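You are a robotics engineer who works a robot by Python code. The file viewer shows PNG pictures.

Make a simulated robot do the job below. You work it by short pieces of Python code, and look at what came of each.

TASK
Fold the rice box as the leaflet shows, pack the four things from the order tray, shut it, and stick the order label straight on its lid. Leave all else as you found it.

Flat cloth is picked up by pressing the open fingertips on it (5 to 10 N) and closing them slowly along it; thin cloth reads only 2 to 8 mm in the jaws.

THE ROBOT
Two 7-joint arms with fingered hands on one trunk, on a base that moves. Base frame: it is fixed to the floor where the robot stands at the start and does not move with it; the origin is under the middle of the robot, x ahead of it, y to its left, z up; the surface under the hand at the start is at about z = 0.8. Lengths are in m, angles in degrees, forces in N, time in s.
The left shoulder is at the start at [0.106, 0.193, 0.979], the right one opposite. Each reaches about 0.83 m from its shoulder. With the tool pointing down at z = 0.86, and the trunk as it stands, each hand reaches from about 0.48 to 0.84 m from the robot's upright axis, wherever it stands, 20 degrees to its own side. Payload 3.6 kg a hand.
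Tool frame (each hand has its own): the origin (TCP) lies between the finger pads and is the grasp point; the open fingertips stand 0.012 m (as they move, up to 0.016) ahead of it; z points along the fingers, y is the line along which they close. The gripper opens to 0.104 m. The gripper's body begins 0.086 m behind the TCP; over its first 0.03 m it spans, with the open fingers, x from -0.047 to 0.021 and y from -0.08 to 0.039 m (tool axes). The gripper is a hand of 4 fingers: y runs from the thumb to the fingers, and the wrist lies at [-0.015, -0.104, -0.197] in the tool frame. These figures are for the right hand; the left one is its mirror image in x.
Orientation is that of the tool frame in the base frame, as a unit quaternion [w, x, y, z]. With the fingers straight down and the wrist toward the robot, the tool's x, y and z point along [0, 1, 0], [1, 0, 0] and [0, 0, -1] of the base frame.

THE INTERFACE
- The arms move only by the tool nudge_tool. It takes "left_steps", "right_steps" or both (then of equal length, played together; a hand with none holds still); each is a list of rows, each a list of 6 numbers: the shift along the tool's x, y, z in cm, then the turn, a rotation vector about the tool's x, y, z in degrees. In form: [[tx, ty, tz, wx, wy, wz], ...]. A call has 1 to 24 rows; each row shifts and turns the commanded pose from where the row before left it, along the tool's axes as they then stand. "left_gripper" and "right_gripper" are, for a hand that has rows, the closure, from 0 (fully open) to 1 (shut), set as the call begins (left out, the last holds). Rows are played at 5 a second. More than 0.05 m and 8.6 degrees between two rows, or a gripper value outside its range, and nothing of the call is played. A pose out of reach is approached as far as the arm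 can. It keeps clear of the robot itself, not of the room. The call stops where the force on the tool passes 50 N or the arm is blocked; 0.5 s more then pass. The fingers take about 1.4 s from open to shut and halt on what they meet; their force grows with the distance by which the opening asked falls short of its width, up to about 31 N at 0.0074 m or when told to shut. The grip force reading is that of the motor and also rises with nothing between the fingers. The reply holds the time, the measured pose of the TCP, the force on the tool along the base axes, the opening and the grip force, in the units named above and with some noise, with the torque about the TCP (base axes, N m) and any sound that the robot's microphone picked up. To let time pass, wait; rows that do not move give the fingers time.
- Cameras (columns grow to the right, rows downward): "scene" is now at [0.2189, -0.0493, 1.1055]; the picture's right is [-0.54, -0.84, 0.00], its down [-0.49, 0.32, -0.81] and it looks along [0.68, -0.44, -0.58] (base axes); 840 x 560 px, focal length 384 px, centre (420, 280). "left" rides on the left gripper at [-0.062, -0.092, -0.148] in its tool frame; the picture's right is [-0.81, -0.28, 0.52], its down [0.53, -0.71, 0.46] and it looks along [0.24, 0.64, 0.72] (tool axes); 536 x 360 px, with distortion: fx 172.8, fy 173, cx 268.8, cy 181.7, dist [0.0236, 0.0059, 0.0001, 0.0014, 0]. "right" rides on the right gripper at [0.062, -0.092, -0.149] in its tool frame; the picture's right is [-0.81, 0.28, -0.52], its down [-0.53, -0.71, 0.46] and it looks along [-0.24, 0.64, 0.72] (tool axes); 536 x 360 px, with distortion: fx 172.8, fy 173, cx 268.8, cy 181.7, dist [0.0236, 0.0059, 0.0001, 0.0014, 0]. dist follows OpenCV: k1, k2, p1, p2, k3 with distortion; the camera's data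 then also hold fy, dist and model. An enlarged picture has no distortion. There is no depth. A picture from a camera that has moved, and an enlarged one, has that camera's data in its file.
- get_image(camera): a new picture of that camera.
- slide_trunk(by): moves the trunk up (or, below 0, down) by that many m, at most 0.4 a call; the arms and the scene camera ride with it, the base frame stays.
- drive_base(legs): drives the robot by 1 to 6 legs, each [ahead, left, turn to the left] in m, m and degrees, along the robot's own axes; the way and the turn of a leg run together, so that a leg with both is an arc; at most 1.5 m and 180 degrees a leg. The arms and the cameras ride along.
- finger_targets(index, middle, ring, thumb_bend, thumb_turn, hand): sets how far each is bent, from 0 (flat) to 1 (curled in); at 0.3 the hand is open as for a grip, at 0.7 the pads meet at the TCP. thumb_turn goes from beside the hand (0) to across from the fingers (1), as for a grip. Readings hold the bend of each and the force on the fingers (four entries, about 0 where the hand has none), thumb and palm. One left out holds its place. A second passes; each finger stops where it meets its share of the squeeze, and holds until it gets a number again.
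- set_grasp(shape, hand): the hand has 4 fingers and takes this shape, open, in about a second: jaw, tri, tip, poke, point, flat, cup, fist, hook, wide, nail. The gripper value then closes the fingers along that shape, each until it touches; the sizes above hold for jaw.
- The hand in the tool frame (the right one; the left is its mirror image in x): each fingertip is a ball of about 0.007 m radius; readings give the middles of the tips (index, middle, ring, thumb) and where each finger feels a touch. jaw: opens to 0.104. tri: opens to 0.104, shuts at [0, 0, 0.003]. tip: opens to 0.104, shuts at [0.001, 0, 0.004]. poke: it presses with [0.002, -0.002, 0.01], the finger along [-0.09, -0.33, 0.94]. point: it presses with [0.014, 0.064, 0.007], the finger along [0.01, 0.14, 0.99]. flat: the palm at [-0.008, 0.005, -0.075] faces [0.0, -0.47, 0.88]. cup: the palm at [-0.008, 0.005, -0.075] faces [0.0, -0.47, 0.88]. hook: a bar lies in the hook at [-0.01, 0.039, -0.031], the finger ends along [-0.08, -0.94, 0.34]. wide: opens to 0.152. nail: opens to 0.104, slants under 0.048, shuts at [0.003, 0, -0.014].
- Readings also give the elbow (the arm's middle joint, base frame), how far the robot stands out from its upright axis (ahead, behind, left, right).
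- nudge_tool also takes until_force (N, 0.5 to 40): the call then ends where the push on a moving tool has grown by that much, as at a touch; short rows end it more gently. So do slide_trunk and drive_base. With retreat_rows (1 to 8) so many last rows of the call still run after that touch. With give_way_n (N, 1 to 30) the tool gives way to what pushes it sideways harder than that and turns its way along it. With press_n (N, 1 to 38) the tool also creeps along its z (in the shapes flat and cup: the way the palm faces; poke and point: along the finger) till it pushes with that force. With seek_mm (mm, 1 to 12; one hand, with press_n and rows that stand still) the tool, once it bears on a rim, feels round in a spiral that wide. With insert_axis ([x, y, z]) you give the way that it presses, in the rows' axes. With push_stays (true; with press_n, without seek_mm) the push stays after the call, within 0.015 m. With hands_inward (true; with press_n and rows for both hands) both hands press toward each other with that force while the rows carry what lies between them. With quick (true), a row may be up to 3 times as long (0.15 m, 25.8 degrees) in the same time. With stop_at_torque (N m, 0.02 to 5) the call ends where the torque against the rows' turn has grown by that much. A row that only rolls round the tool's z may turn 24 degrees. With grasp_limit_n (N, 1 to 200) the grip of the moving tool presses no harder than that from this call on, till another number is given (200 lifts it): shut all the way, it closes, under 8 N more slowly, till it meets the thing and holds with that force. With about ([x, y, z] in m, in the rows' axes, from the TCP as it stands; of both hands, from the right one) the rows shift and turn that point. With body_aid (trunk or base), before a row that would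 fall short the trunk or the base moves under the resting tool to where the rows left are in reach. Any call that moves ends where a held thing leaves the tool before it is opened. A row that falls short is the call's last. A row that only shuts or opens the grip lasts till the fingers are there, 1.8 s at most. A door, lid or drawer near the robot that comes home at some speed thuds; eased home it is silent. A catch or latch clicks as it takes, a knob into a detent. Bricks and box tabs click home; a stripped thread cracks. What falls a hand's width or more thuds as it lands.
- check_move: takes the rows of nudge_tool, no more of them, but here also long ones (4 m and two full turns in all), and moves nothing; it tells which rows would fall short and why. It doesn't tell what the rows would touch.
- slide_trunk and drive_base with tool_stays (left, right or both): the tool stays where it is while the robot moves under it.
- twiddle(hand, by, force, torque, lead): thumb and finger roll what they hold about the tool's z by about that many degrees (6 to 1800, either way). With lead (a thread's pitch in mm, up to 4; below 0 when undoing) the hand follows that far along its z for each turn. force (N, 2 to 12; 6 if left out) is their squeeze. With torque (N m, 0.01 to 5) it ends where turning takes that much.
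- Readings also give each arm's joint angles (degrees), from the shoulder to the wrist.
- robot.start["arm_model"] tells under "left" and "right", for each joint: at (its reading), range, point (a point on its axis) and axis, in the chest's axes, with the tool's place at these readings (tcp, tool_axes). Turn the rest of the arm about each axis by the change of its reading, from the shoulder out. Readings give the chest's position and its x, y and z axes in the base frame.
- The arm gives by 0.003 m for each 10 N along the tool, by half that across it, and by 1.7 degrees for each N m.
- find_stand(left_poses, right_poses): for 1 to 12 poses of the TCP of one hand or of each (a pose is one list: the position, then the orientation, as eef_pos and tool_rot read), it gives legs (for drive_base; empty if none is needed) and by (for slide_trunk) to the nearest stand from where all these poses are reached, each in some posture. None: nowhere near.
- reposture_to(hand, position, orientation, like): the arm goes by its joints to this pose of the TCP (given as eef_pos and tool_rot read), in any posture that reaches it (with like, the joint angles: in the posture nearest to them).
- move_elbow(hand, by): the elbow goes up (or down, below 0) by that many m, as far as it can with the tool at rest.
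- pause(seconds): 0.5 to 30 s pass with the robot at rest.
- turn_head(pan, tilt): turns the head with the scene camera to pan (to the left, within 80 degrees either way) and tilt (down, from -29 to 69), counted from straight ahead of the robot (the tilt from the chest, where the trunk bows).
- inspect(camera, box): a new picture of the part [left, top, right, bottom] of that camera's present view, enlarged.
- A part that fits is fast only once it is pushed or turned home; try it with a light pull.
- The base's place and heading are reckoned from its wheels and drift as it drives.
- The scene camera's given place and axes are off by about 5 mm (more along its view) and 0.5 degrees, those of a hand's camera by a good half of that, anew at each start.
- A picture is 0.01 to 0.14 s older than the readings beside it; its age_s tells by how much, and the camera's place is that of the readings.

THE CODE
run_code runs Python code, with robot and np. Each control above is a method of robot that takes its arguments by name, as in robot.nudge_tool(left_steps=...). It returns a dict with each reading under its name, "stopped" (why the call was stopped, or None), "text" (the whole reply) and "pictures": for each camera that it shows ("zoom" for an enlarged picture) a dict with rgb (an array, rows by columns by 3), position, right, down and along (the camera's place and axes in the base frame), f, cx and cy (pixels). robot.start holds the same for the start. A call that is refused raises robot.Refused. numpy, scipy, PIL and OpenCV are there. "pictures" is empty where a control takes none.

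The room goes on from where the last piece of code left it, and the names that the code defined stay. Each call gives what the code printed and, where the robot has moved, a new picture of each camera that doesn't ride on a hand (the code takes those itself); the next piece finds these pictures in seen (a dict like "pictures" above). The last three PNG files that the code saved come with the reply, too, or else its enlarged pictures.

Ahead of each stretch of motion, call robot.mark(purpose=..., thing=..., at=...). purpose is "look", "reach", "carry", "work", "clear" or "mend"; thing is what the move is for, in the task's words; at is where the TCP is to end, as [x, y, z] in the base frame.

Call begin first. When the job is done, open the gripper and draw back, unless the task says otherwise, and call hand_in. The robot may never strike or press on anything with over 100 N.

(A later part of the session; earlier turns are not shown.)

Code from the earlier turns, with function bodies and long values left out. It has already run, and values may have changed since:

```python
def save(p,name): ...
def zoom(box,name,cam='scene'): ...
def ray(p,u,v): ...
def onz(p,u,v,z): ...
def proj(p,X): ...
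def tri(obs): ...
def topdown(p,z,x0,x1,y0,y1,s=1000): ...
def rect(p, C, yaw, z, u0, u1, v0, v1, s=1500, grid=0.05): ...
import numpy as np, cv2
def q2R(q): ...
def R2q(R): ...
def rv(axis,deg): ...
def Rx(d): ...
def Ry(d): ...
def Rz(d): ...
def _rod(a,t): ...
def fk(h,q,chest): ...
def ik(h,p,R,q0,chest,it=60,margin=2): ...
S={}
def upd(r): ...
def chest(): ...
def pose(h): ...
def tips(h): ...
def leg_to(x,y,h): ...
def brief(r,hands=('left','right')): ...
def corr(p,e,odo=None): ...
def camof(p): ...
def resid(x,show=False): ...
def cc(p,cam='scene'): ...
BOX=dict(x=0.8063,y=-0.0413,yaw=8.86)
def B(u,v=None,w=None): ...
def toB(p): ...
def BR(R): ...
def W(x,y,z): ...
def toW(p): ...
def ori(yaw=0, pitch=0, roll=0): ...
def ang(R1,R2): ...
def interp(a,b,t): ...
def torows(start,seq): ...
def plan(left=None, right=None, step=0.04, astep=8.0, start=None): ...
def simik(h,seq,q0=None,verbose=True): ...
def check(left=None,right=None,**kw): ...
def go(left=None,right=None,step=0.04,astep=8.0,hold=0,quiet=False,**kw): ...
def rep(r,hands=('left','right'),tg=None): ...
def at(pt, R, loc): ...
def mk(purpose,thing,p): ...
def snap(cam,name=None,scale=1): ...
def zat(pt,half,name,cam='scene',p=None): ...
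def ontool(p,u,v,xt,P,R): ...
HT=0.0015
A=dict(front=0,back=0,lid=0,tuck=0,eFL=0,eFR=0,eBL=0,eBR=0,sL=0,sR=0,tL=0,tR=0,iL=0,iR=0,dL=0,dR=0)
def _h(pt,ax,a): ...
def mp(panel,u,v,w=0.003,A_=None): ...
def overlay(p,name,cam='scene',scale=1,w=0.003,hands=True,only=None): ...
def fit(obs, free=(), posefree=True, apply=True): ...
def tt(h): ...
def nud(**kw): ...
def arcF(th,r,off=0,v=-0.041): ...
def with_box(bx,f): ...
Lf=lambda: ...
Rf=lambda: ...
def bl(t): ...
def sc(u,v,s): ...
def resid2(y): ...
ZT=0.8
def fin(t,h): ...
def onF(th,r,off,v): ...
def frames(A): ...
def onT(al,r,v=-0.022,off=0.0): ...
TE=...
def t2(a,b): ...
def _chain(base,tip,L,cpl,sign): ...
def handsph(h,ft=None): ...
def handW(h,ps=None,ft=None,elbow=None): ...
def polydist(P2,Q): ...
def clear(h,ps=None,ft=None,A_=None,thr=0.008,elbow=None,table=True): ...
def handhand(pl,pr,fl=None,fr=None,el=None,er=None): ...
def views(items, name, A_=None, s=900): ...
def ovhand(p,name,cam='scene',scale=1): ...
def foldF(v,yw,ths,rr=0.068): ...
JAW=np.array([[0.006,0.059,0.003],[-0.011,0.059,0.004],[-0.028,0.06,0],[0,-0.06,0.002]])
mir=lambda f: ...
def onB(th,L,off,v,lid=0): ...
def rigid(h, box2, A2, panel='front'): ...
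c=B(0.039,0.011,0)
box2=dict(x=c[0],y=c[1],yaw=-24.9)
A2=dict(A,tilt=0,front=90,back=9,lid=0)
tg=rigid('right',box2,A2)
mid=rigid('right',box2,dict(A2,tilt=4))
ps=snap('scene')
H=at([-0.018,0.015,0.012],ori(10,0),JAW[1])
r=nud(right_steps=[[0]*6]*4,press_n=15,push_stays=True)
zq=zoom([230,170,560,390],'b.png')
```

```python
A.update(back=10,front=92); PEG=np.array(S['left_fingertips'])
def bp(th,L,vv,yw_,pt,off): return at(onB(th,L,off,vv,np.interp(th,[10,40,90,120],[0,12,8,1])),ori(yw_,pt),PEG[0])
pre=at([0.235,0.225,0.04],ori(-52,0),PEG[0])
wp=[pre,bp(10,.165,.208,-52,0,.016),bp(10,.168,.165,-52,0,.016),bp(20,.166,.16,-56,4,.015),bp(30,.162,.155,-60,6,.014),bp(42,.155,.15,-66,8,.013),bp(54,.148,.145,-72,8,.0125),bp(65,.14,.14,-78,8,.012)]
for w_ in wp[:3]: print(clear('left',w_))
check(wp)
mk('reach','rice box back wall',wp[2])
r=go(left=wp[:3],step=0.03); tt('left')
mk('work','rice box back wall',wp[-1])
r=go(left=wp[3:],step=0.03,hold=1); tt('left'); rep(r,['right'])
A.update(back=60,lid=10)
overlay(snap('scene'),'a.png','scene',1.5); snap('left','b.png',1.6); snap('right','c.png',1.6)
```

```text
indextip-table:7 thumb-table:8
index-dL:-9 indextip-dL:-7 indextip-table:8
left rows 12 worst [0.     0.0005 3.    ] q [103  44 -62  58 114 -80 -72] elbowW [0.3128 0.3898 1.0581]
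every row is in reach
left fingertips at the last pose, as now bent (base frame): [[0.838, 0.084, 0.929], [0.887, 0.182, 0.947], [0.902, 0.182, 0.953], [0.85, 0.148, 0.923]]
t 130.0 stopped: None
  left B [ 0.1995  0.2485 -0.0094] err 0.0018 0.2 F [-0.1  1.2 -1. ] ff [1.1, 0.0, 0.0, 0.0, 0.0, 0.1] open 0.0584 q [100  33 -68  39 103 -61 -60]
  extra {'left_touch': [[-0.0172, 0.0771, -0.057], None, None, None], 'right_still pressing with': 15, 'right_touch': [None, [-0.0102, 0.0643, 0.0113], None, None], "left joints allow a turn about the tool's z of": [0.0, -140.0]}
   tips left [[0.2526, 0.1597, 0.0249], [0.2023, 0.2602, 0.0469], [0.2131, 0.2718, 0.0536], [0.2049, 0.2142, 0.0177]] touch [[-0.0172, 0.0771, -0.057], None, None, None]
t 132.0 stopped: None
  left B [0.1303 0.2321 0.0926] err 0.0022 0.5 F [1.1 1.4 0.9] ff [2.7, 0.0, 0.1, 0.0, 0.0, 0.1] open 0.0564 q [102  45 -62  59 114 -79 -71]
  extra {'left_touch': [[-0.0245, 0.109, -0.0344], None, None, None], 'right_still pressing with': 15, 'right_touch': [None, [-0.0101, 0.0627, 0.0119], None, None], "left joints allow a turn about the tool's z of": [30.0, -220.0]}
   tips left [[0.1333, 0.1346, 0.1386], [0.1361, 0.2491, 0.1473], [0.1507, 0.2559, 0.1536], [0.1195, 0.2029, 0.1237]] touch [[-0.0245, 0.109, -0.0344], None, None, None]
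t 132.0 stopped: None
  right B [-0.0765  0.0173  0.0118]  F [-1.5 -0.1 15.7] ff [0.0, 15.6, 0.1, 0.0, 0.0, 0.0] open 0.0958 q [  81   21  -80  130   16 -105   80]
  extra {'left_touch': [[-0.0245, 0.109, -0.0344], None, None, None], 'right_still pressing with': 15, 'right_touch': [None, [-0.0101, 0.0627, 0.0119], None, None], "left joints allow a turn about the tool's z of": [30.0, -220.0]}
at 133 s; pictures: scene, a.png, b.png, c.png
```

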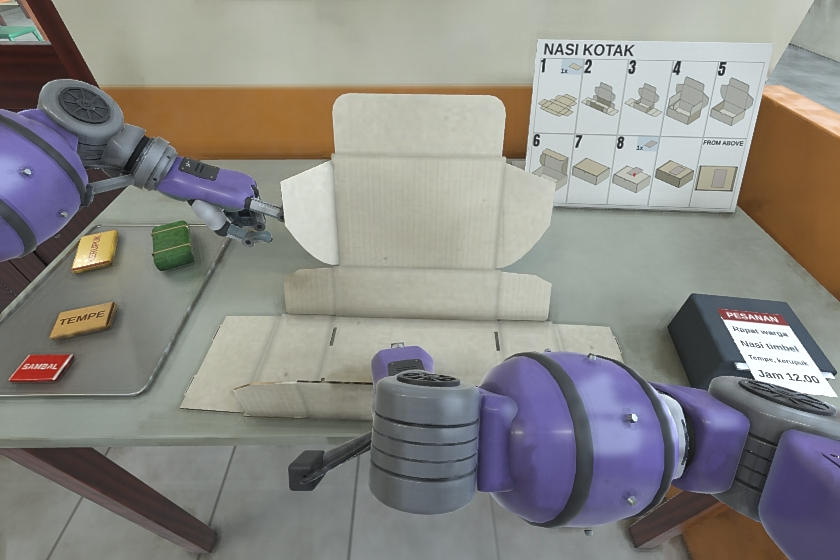

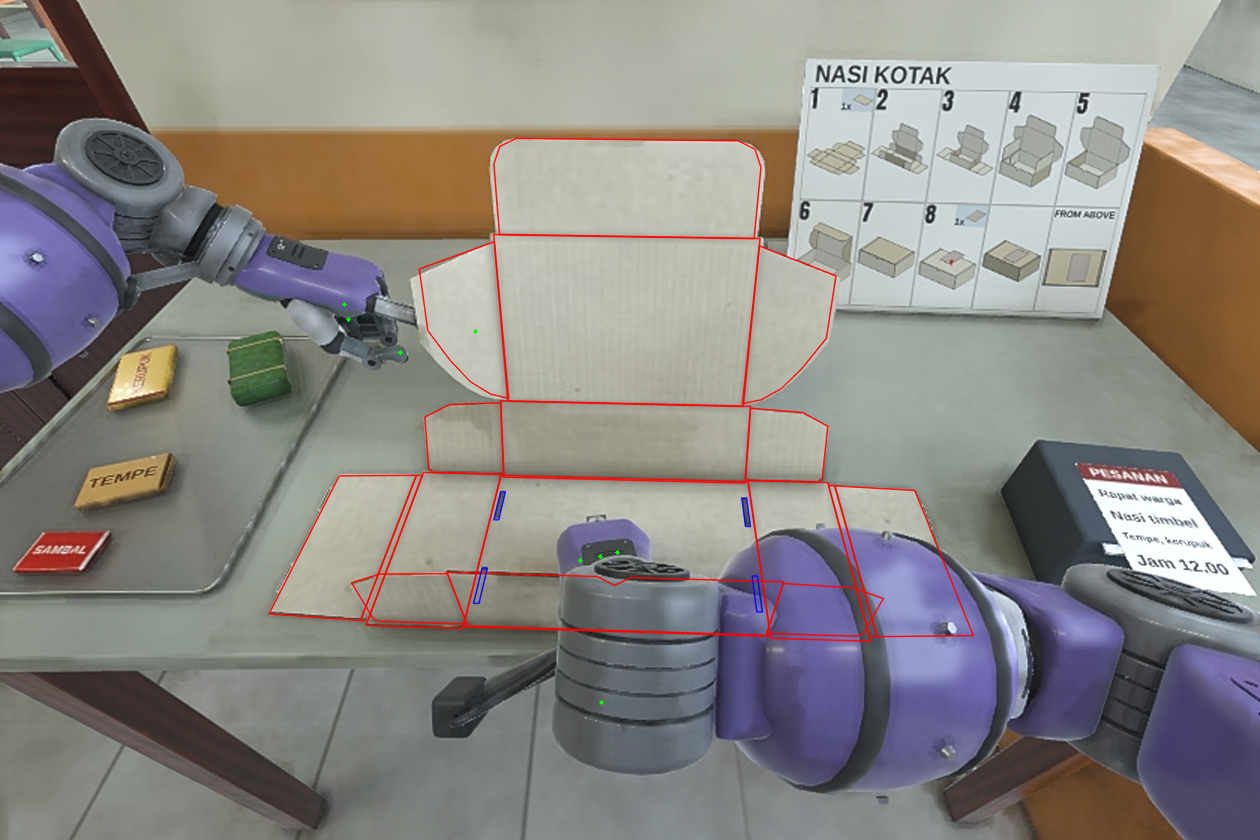

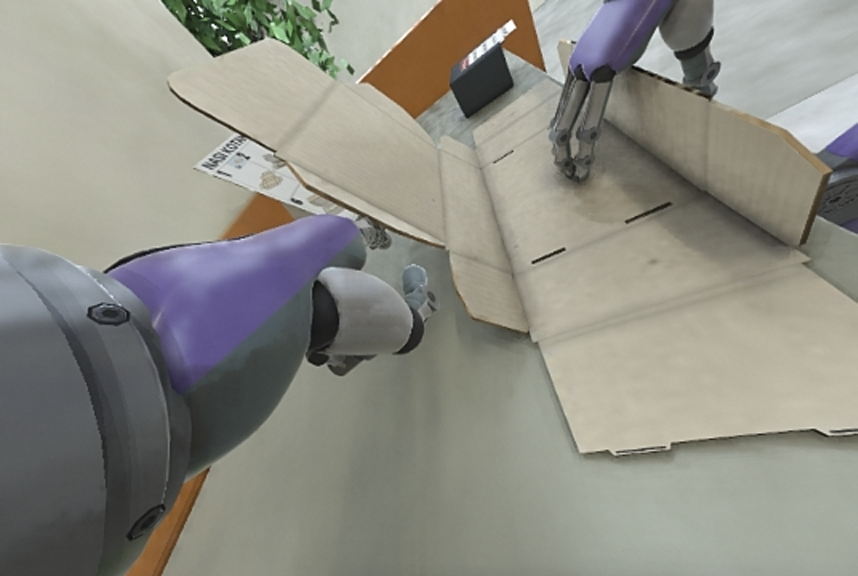

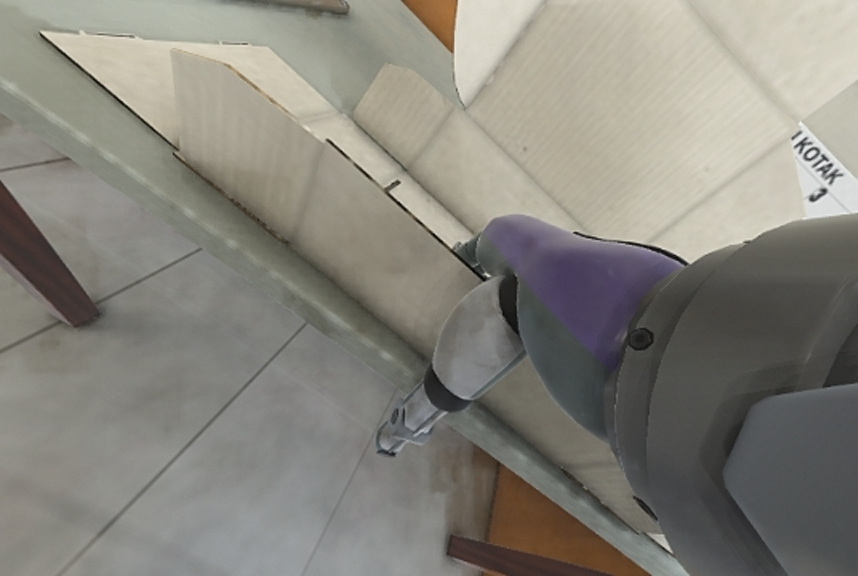

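```python
print(S['left_fingertips'],S['left_bend'])
PEG=np.array(S['left_fingertips']); PEG[0]=[-0.013,0.103,-0.031]
wp=[bp(77,.13,.132,-84,5,.011),bp(90,.12,.125,-90,2,.010),bp(101,.105,.113,-92,-2,.0085),bp(112,.092,.103,-92,-5,.0085)]
for w_,th in zip(wp,(77,90,101,112)): print(clear('left',w_,PEG,dict(A,back=th,lid=np.interp(th,[10,40,90,120],[0,12,8,1]))))
mk('work','rice box back wall',wp[-1])
r=go(left=wp,step=0.025,hold=1); tt('left'); rep(r,['right']); print(S['left_fingertips'])
A.update(back=108,lid=3)
overlay(snap('scene'),'a.png','scene',1.5); pl_=snap('left'); overlay(pl_,'b.png','left',1.6)
```

```text
[[-0.0181, 0.1015, -0.0318], [0.0093, -0.0074, -0.0563], [0.025, -0.0099, -0.0631], [-0.0169, 0.0304, -0.027]] [0.0, 1.0, 1.0, 0.98, 0.87]
index-dL:-3 indextip-dL:1
indextip-dL:1 index-dL:3 indextip-lid:7
indextip-lid:-0 indextip-dL:-0 index-dL:3
indextip-lid:0 indextip-dL:3 index-dL:5 index-lid:5 indextip-back:8
t 134.8 stopped: None
  left B [0.066  0.212  0.0706] err 0.0053 0.6 F [1.5 8.9 4.1] ff [10.1, 0.1, 0.1, 0.0, 0.0, 0.0] open 0.0485 q [101  49 -66  78 105 -83 -68]
  extra {'left_touch': [[-0.0174, 0.101, -0.0207], None, None, None], 'right_still pressing with': 15, 'right_touch': [None, [-0.0087, 0.0618, 0.0119], None, None], "left joints allow a turn about the tool's z of": [110.0, -220.0]}
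   tips left [[0.0487, 0.1172, 0.0836], [0.0756, 0.2142, 0.1273], [0.0914, 0.2155, 0.1342], [0.0478, 0.1802, 0.095]] touch [[-0.0174, 0.101, -0.0207], None, None, None]
t 134.8 stopped: None
  right B [-0.0763  0.0171  0.0118]  F [ 1.5 -1.2 15.7] ff [0.0, 15.2, 0.1, 0.1, 0.0, 0.1] open 0.0958 q [  81   21  -80  130   16 -105   79]
  extra {'left_touch': [[-0.0174, 0.101, -0.0207], None, None, None], 'right_still pressing with': 15, 'right_touch': [None, [-0.0087, 0.0618, 0.0119], None, None], "left joints allow a turn about the tool's z of": [110.0, -220.0]}
[[-0.0132, 0.094, -0.0209], [0.0093, -0.0074, -0.0563], [0.025, -0.0099, -0.0631], [-0.0169, 0.0304, -0.027]]
at 136 s; pictures: scene, a.png, b.png
```

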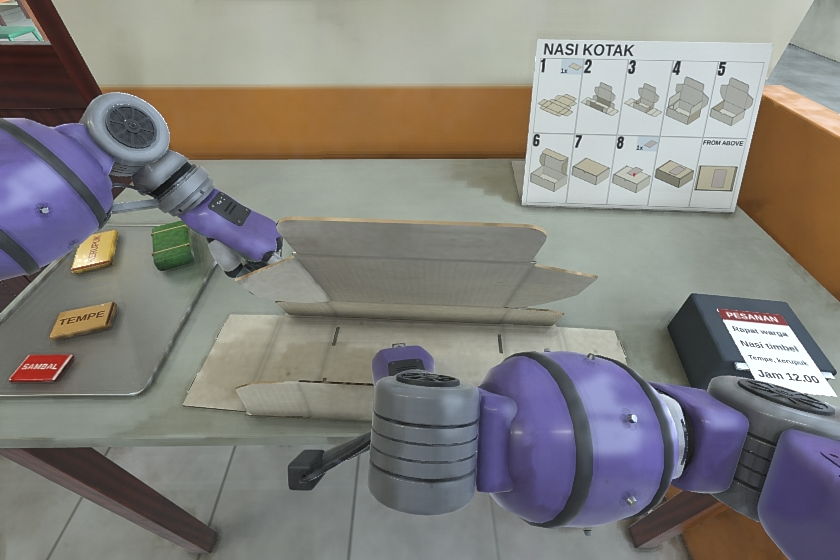

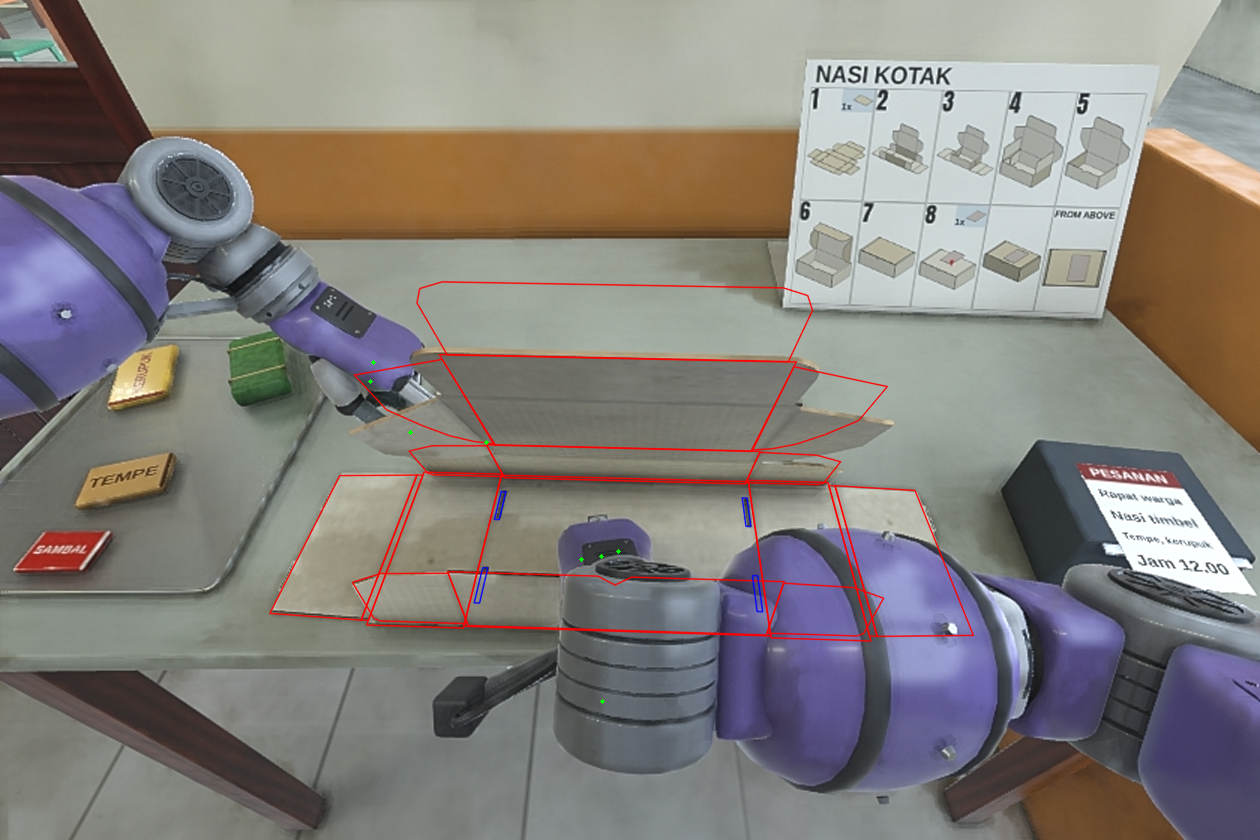

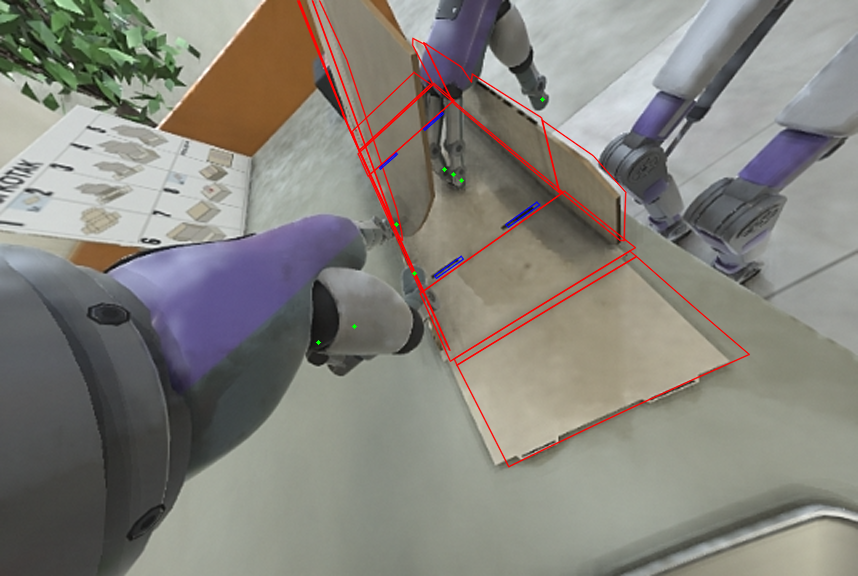

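```python
zat(tips('left')[0],55,'a.png','left'); zq=zoom([215,200,425,340],'b.png'); pr_=snap('right','c.png',1.6); ps=snap('scene')
fit([(ps,'scene',('iL',-.073,.2837),(182,406)),(ps,'scene',('iL',.073,.2837),(229.5,314.5)),(ps,'scene',('base',.042,.1166),(335,336)),(ps,'scene',('base',.042,-.1166),(500.5,341.5)),(ps,'scene',('eBR',.139,-.1946,0),(562,313)),(ps,'scene',('dR',.2804,-.1811,0),(597,275)),(ps,'scene',('lid',.311,-.113,0),(538,263))],free=('back','lid'))
```

```text
fit [  0.6487   0.0191 -27.3622] {'back': np.float64(116.0), 'lid': np.float64(-0.2)} res mm [1.3 1.4 1.2 1.7 1.6 1.1 2.7]
at 139 s; pictures: a.png, b.png, c.png
```

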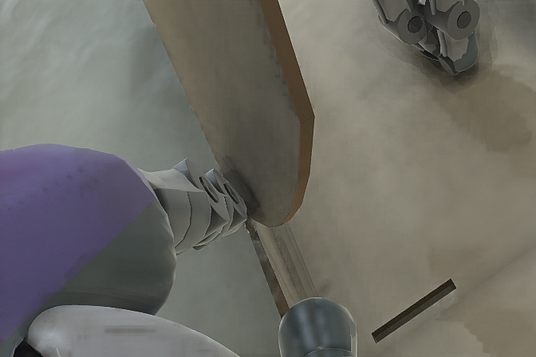

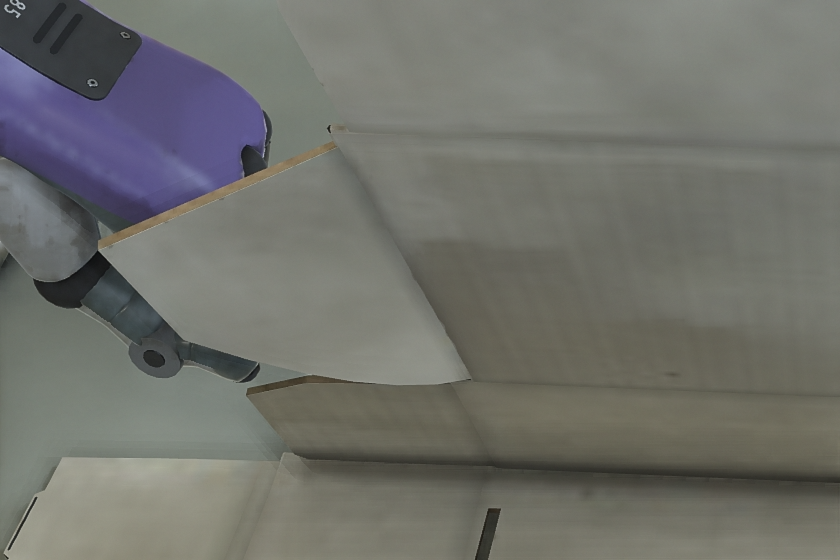

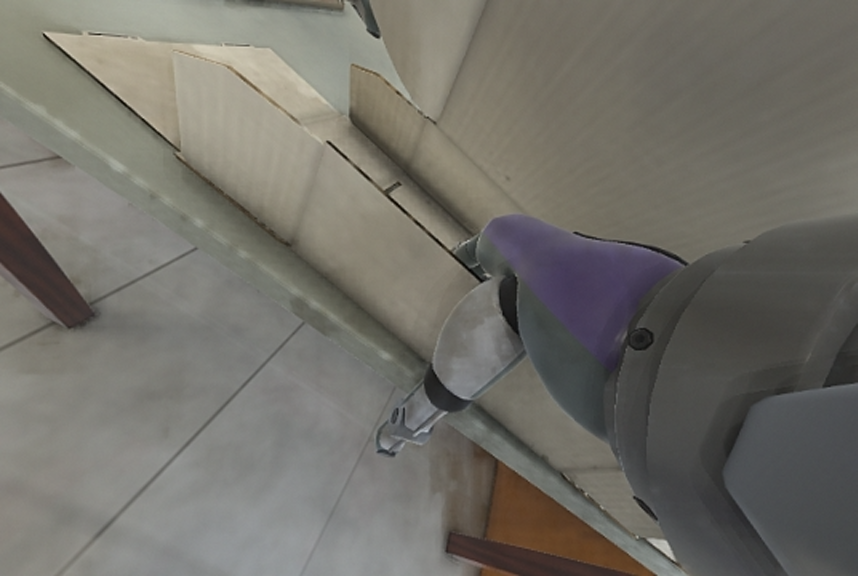

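```python
pl,Rl=pose('left'); t0=toB(tips('left')[0]); print(t0)
def about_back(pt,d): return np.array([.079,0,HT])+Ry(-d)@(pt-np.array([.079,0,HT]))
wp=[(pl+B(about_back(t0,d)-t0+[0,dv,0])-B(0,0,0),Rl) for d,dv in((2,0.006),(9,0.007),(16,0.007))]
mk('work','rice box back wall',wp[-1])
r=go(left=wp,step=0.012,hold=1); tt('left'); rep(r,['right']); print(S['left_fingertips'])
ps=snap('scene'); pl_=snap('left','b.png',1.6); pr_=snap('right','c.png',1.6)
```

```text
[0.0477 0.1208 0.0836]
t 140.1 stopped: None
  left B [0.0446 0.2191 0.0561] err 0.0050 0.2 F [ 0.4 -0.   1.4] ff [1.8, 0.0, 0.0, 0.0, 0.0, 0.0] open 0.053 q [100  53 -68  84 106 -80 -67]
  extra {'left_touch': [[-0.0111, 0.1009, -0.0241], None, None, None], 'right_still pressing with': 15, 'right_touch': [None, [-0.01, 0.0624, 0.0103], None, None], "left joints allow a turn about the tool's z of": [120.0, -210.0]}
   tips left [[0.0363, 0.1199, 0.0757], [0.0541, 0.2215, 0.1128], [0.0699, 0.223, 0.1197], [0.0269, 0.187, 0.0805]] touch [[-0.0111, 0.1009, -0.0241], None, None, None]
t 140.1 stopped: None
  right B [-0.0761  0.0175  0.0122]  F [-3.2 -3.1 13.8] ff [0.0, 13.8, 0.1, 0.0, 0.1, 0.0] open 0.0955 q [  81   21  -80  130   16 -105   80]
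  extra {'left_touch': [[-0.0111, 0.1009, -0.0241], None, None, None], 'right_still pressing with': 15, 'right_touch': [None, [-0.01, 0.0624, 0.0103], None, None], "left joints allow a turn about the tool's z of": [120.0, -210.0]}
[[-0.0056, 0.0974, -0.0278], [0.0093, -0.0074, -0.0563], [0.025, -0.0099, -0.0631], [-0.0169, 0.0304, -0.027]]
at 141 s; pictures: scene, b.png, c.png
```

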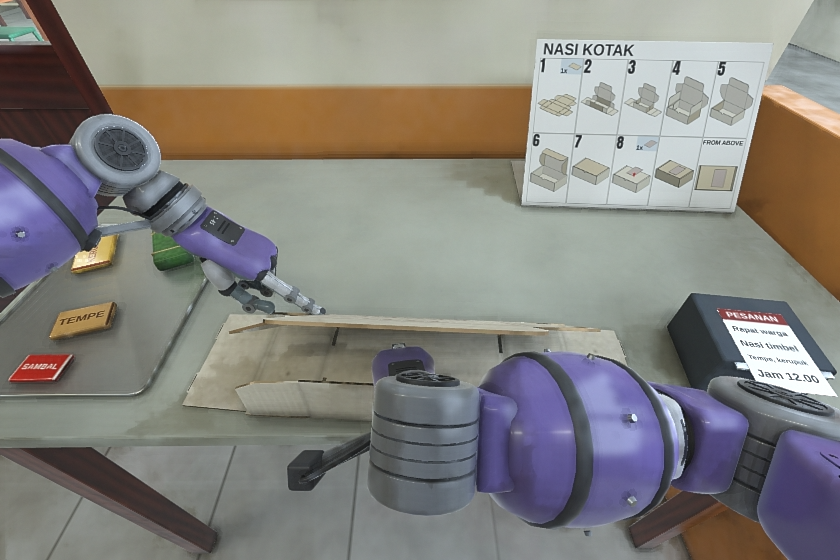

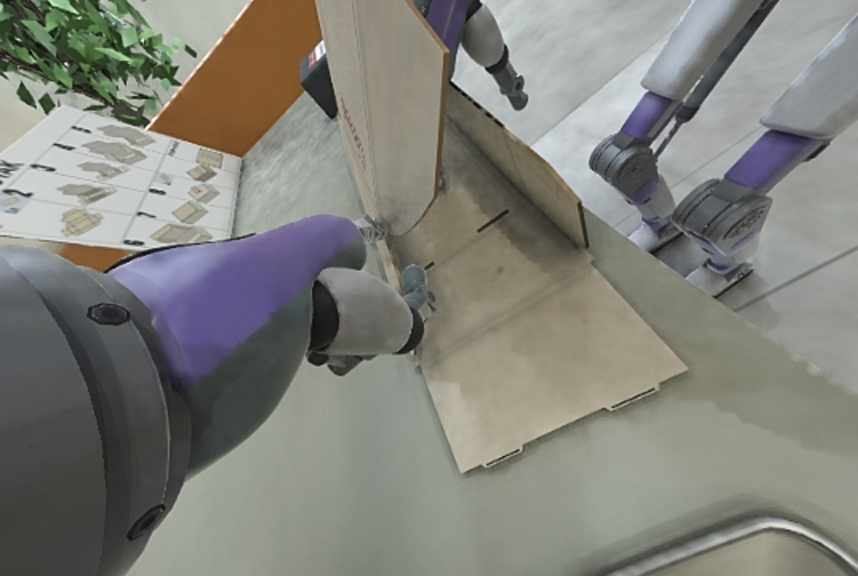

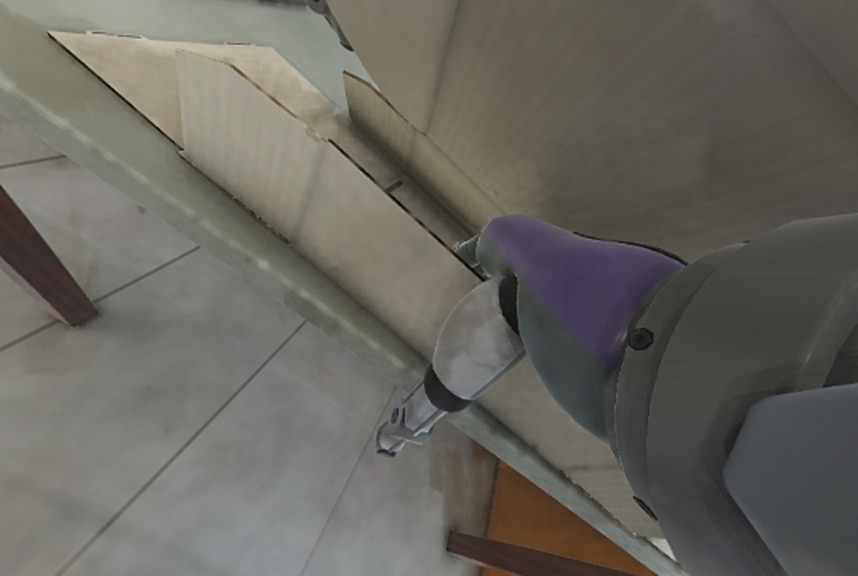

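```python
A.update(back=127,lid=2)
fit([(ps,'scene',('iL',-.073,.2837),(182,406)),(ps,'scene',('iL',.073,.2837),(229.5,314.5)),(ps,'scene',('tuck',.385,.088,0.0015),(290,322)),(ps,'scene',('tuck',.385,-.088,0.0015),(530,332)),(ps,'scene',('dR',.2804,-.1811,0),(600,329)),(pr_,'right',('eBL',.139,.1946),sc(343,73,1.6)),(pr_,'right',('lid',.157,.113),sc(425,132,1.6)),(pr_,'right',('iL',-.073,.2837),sc(48,33,1.6))],free=('back','lid'),posefree=False)
print(toB(tips('left'))[0], toB(ps['position']),clear('left'),'|',clear('right',elbow=S['right_elbow'],thr=0.03)); overlay(pl_,'a.png','left',1.6); overlay(pr_,'b.png','right',1.6)
```

```text
fit [  0.6487   0.0191 -27.3641] {'back': np.float64(126.5), 'lid': np.float64(5.6)} res mm [ 0.4  1.7  8.8  0.8  3.7  3.6  2.4 14.1]
[0.0362 0.1199 0.0757] [-0.2808 -0.0205  0.4379] indextip-dL:2 indextip-back:4 indextip-lid:4 indextip-eBL:5 | indextip-base:1 palm-front:1 middletip-base:1 ringtip-base:3 indextip-table:4 middletip-table:4 ringtip-table:6 forearm-tuck:11 index-front:13 thenar-front:16 index-base:17 middle-base:17 wrist-tuck:18 ring-front:19 middle-front:19 ring-base:20 index-table:20 middle-table:20 ring-table:23 flange-tuck:27 palm-lid:29 thumb-front:29 middle-lid:29
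at 141 s; pictures: a.png, b.png
```

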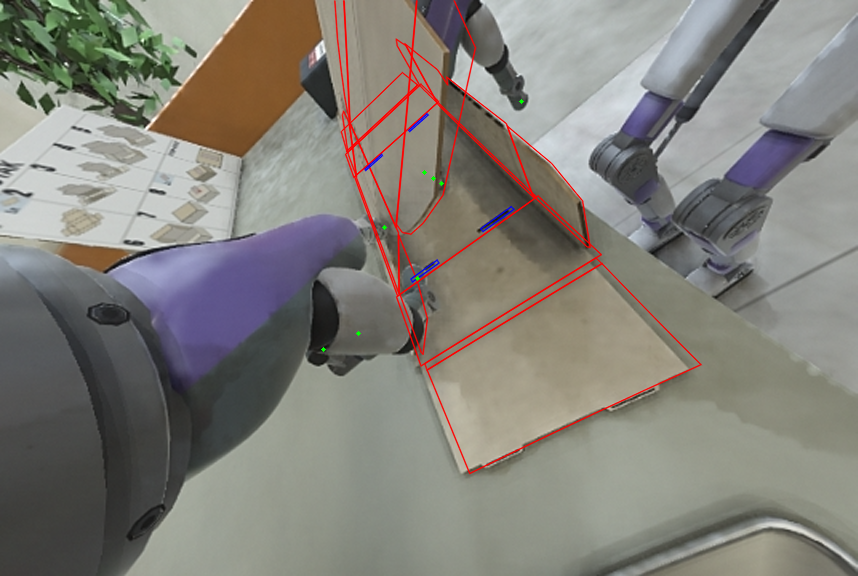

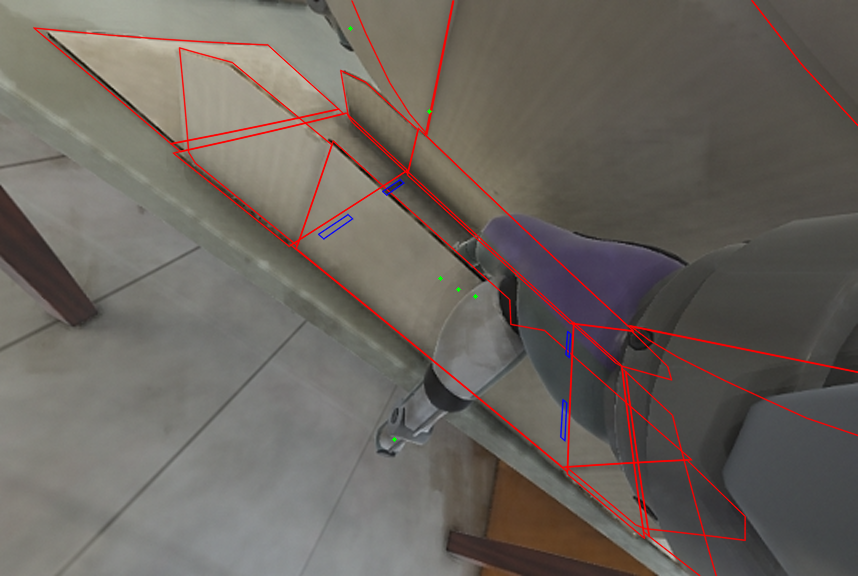

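```python
pl,Rl=pose('left'); t0=toB(tips('left')[0])
wp=[(pl+B(about_back(t0,d)-t0)-B(0,0,0),Rl) for d in(7.5,)]
r=go(left=wp,step=0.006,hold=2); tt('left'); pr_=snap('right'); ps=snap('scene'); t1=toB(tips('left')[0])
print(np.degrees(np.arctan2(t1[2]-HT,t1[0]-.079)-np.arctan2(t0[2]-HT,t0[0]-.079)))
wp=[(pl+B(about_back(t0,d)-t0+[0,dv,0])-B(0,0,0),Rl) for d,dv in((-10,0),(-30,0.002),(-52,0.006))]
mk('clear','rice box back wall',wp[-1])
r=go(left=wp,step=0.02,hold=2); tt('left')
A.update(back=90,lid=0); ps2=snap('scene'); overlay(ps2,'a.png','scene',1.5); pr2=snap('right'); overlay(pr2,'b.png','right',1.6)
```

```text
t 144.0 stopped: None
  left B [0.0359 0.2203 0.0507] err 0.0016 0.3 F [1.1 1.3 1.2] ff [2.0, 0.0, 0.0, 0.0, 0.1, 0.0] open 0.0533 q [ 98  54 -68  86 106 -79 -66]
  extra {'left_mean force': [2.68, -1.96, 2.93], 'left_touch': [[-0.012, 0.0992, -0.0229], None, None, None], 'right_mean force': [-4.25, -1.29, 15.32], 'right_still pressing with': 15, 'right_touch': [None, [-0.01, 0.0615, 0.0118], None, None], "left joints allow a turn about the tool's z of": [120.0, -210.0]}
   tips left [[0.0238, 0.1212, 0.0693], [0.0455, 0.2229, 0.1074], [0.0612, 0.2245, 0.1143], [0.0183, 0.1882, 0.0752]] touch [[-0.012, 0.0992, -0.0229], None, None, None]
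9.197303240887868
t 146.1 stopped: None
  left B [0.1195 0.2225 0.0624] err 0.0028 0.8 F [ 0.6 -0.1  0.5] ff [0.0, 0.0, 0.0, 0.0, 0.0, 0.0] open 0.051 q [105  38 -67  57 103 -87 -78]
  extra {'left_mean force': [0.05, 0.1, -0.3], 'right_mean force': [-4.19, -0.7, 14.9], 'right_still pressing with': 15, 'right_touch': [None, [-0.0099, 0.0615, 0.0106], None, None], "left joints allow a turn about the tool's z of": [30.0, -240.0]}
   tips left [[0.1061, 0.1252, 0.0773], [0.1286, 0.2242, 0.1192], [0.1444, 0.2255, 0.1263], [0.1015, 0.1902, 0.0863]] touch None
at 147 s; pictures: scene, a.png, b.png
```

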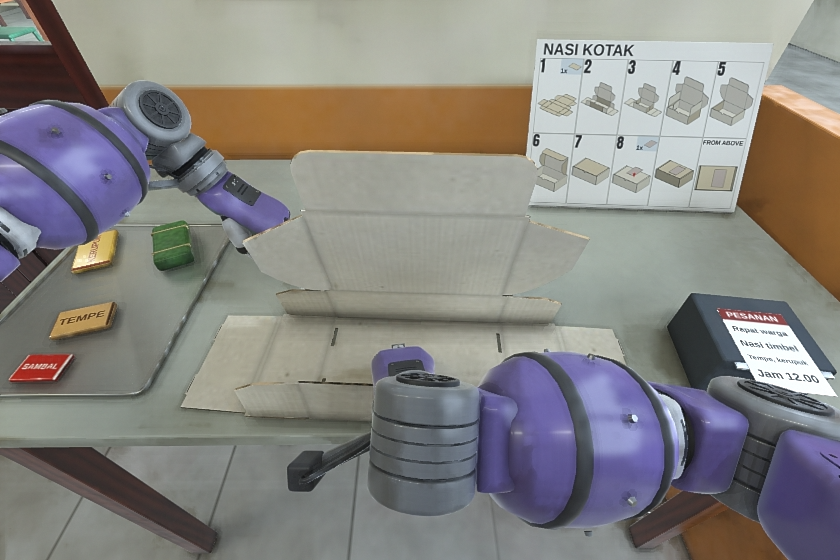

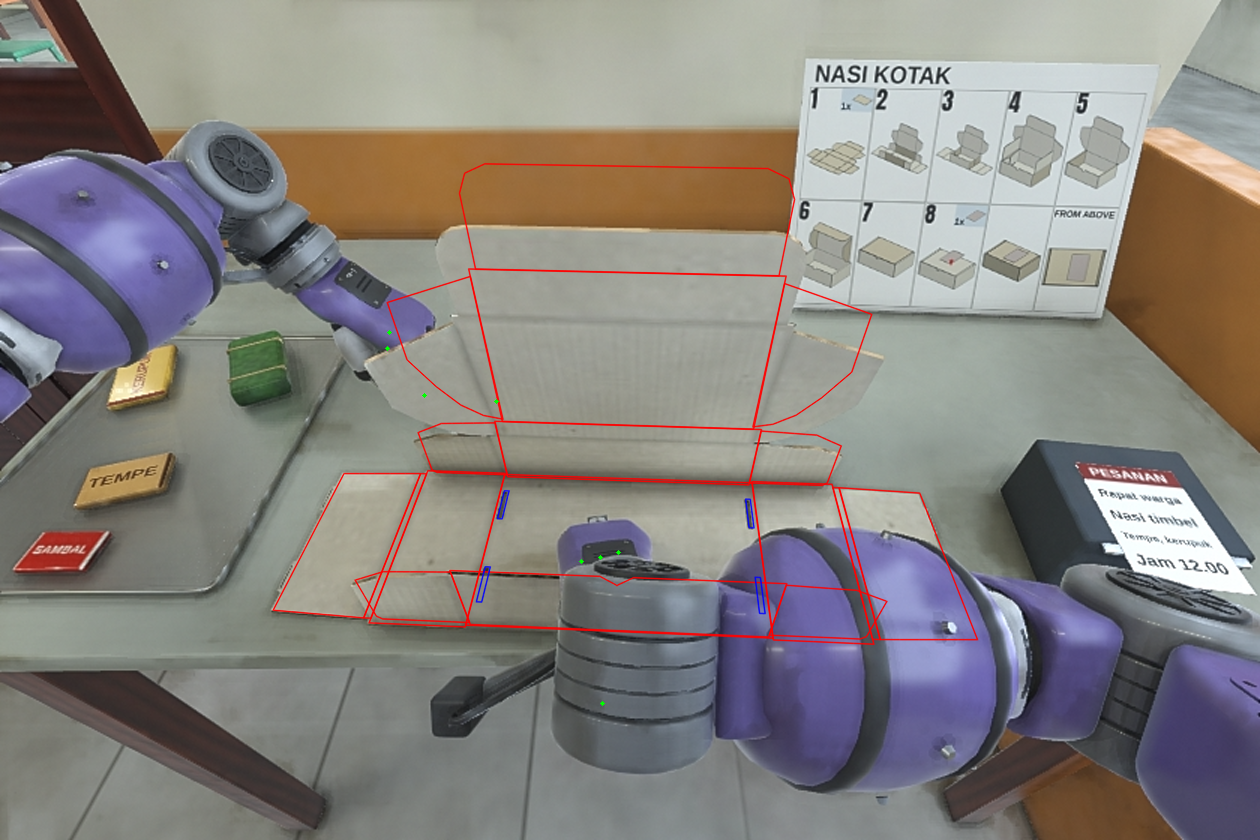

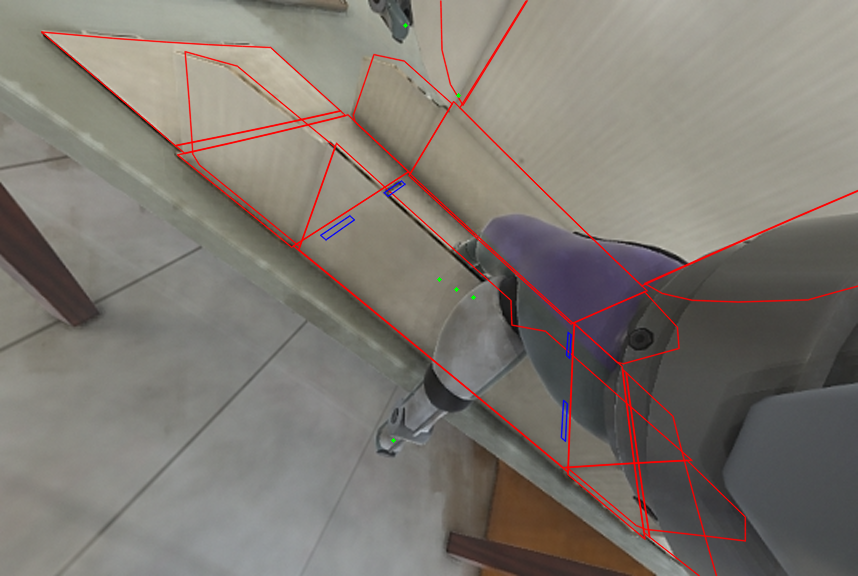

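```python
za=zoom([170,215,470,425],'a.png'); zb_=zoom([400,140,700,350],'b.png')
```

```text
at 150 s; pictures: a.png, b.png
```

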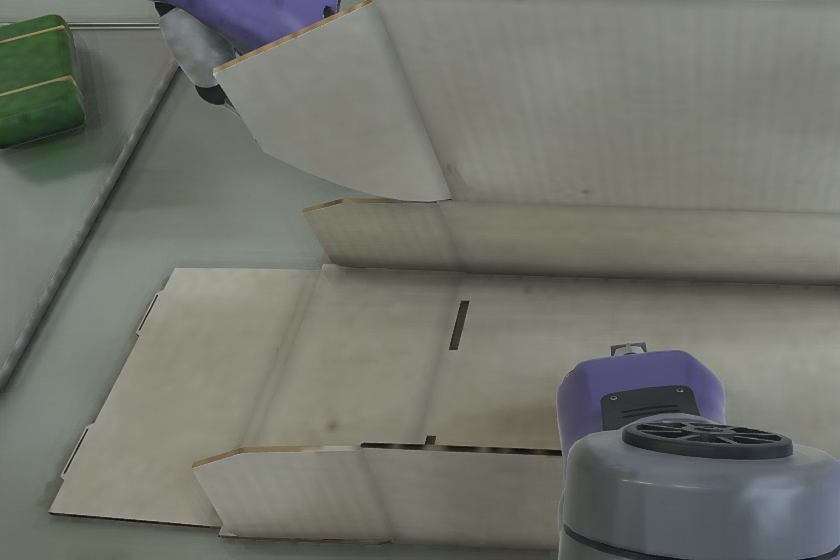

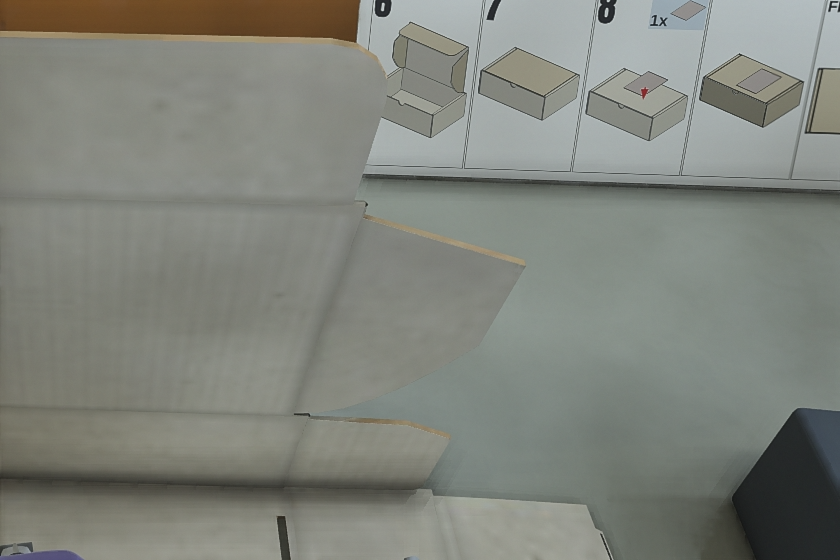

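```python
A.update(back=100,lid=2,dL=5)
fit([(za,'scene',('iL',-.073,.2837),(49,512)),(za,'scene',('iL',.073,.2837),(174,268)),(za,'scene',('base',.042,.1166),(459,325)),(za,'scene',('front',-.1566,.12,0),(360,447)),(za,'scene',('eFL',-.139,.1946,0),(192,466)),(za,'scene',('eBL',.139,.1946),(303,212)),(za,'scene',('dL',.2804,.1811),(214,74)),(za,'scene',('dL',.2252,.1811),(262,151)),(za,'scene',('lid',.157,.113),(450,200)),
(zb_,'scene',('iR',.073,-.2837),(587,505)),(zb_,'scene',('eBR',.139,-.1946),(449,437)),(zb_,'scene',('dR',.2804,-.1811),(526,266)),(zb_,'scene',('lid',.311,-.113),(366,205)),(zb_,'scene',('back',.157,-.12),(309,416)),(zb_,'scene',('sR',.0805,-.2015),(431,489))],free=('front','back','lid','dL'))
A['dR']=0; print(toB(TE['a']),toB(TE['b']),toW(B(0,0,0)))
```

```text
fit [  0.6476   0.0205 -27.4658] {'front': np.float64(92.5), 'back': np.float64(100.6), 'lid': np.float64(3.2), 'dL': np.float64(14.9)} res mm [0.2 1.3 0.4 0.6 0.6 1.  0.8 0.7 0.8 0.6 1.2 1.  0.8 1.  0.2]
[-0.1093  0.331   0.    ] [-0.0726 -0.3133  0.    ] [0.4698 0.0084 0.8   ]
at 150 s; pictures: none, as the robot has not moved
```

```python
PEG=np.array(S['left_fingertips']); PEG[0]=[-0.012,0.097,-0.024]; print(S['left_fingertips'][0])
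def onLid(th,L,v,lid,off):
    T=frames(dict(A,back=th,lid=lid))['lid']; return T[:3,:3]@np.array([0.079+L,v,HT+off])+T[:3,3]
w0=[at([0.095,0.205,0.095],ori(-88,-3),PEG[0]),at([0.02,0.205,0.11],ori(-70,0),PEG[0]),at([0.02,0.13,0.115],ori(-58,0),PEG[0]),at(onLid(100.6,.12,.095,3,.014),ori(-55,0),PEG[0])]
pth=[(90,-1),(78,-4),(66,-7),(54,-9)]
w1=[at(onLid(th,.12,.095,l,.0085),ori(-55,0),PEG[0]) for th,l in pth]
st,seq=plan(w0,step=0.02)
for s_ in seq['left']: print(clear('left',s_,PEG,thr=0.005),'|',handhand(s_,None,PEG))
for w_,(th,l) in zip(w1,pth): print(th,clear('left',w_,PEG,dict(A,back=th,lid=l)))
check(w0+w1)
```

```text
[-0.0102, 0.0958, -0.0242]
 | indextip/middle:154
 | indextip/index:163
 | indextip/index:174
 | indextip/index:186
 | indextip/index:198
 | indextip/index:191
 | indextip/index:185
 | indextip/index:180
 | indextip/index:176
 | indextip/index:173
 | indextip/index:170
 | indextip/index:157
 | indextip/index:144
 | indextip/index:131
 | indextip/index:119
 | indextip/index:107
 | indextip/index:102
palm-dL:-3 ring-dL:-1 middle-dL:-1 | indextip/index:98
palm-dL:-9 ring-dL:-8 middle-dL:-3 | indextip/index:95
90 palm-dL:-12 ring-dL:-11 indextip-lid:-0 middle-dL:4 index-lid:6 index-dL:7 indextip-dL:7
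78 palm-dL:-0 indextip-lid:-0 ring-dL:0
66 indextip-lid:0
54 indextip-lid:0
left rows 15 worst [0. 0. 2.] q [ 98  51 -64  89  91 -63 -26] elbowW [0.2816 0.4176 1.0478]
every row is in reach
left fingertips at the last pose, as now bent (base frame): [[0.824, 0.038, 0.898], [0.831, 0.143, 0.931], [0.846, 0.148, 0.937], [0.809, 0.102, 0.902]]
at 152 s; pictures: scene
```

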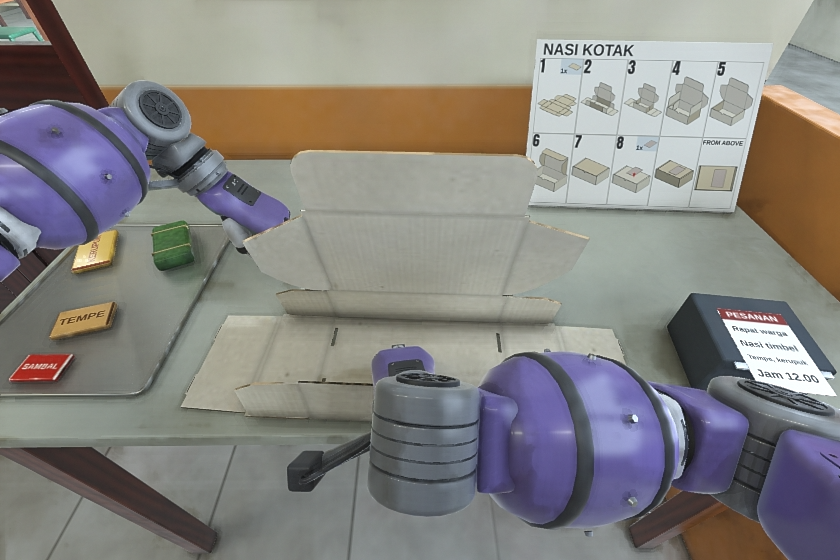

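```python
w0=[at([0.09,0.205,0.095],ori(-85,-3),PEG[0]),at([0.03,0.20,0.11],ori(-64,0),PEG[0]),at([0.02,0.135,0.115],ori(-48,0),PEG[0]),at(onLid(100.6,.12,.095,3,.014),ori(-42,0),PEG[0])]
w1=[at(onLid(th,.12,.095,l,.0085),ori(-42,0),PEG[0]) for th,l in pth]
st,seq=plan(w0,step=0.02); print([clear('left',s_,PEG,thr=0.003) for s_ in seq['left']], min(int(handhand(s_,None,PEG).split(':')[1]) for s_ in seq['left']))
mk('mend','rice box back wall',w1[-1])
r=go(left=w0+w1,step=0.04,hold=2); tt('left'); rep(r,['right'])
A.update(back=56,lid=-9)
ps=snap('scene'); overlay(ps,'a.png','scene',1.5); pr_=snap('right'); overlay(pr_,'b.png','right',1.6)
```

```text
['', '', '', '', '', '', '', '', '', '', '', '', '', '', '', '', '', 'palm-dL:-5 ring-dL:-1'] 95
t 155.7 stopped: None
  left B [0.0827 0.1658 0.0769] err 0.0036 0.3 F [-0.9 -0.2  0.7] ff [0.2, 0.0, 0.0, 0.0, 0.0, 0.0] open 0.0518 q [ 98  55 -67 102  79 -59  -1]
  extra {'left_mean force': [-0.38, -0.13, 0.0], 'right_mean force': [-4.01, -0.82, 14.39], 'right_still pressing with': 15, 'right_touch': [None, [-0.0101, 0.0615, 0.0114], None, None], "left joints allow a turn about the tool's z of": [150.0, -170.0]}
   tips left [[0.1482, 0.0928, 0.1018], [0.0836, 0.1776, 0.1332], [0.0923, 0.1909, 0.14], [0.0939, 0.1328, 0.1039]] touch None
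t 155.7 stopped: None
  right B [-0.0754  0.0179  0.0114]  F [-3.6 -3.5 14.9] ff [0.0, 15.1, 0.0, 0.1, 0.1, 0.0] open 0.0952 q [  82   21  -80  130   16 -105   79]
  extra {'left_mean force': [-0.38, -0.13, 0.0], 'right_mean force': [-4.01, -0.82, 14.39], 'right_still pressing with': 15, 'right_touch': [None, [-0.0101, 0.0615, 0.0114], None, None], "left joints allow a turn about the tool's z of": [150.0, -170.0]}
at 157 s; pictures: scene, a.png, b.png
```

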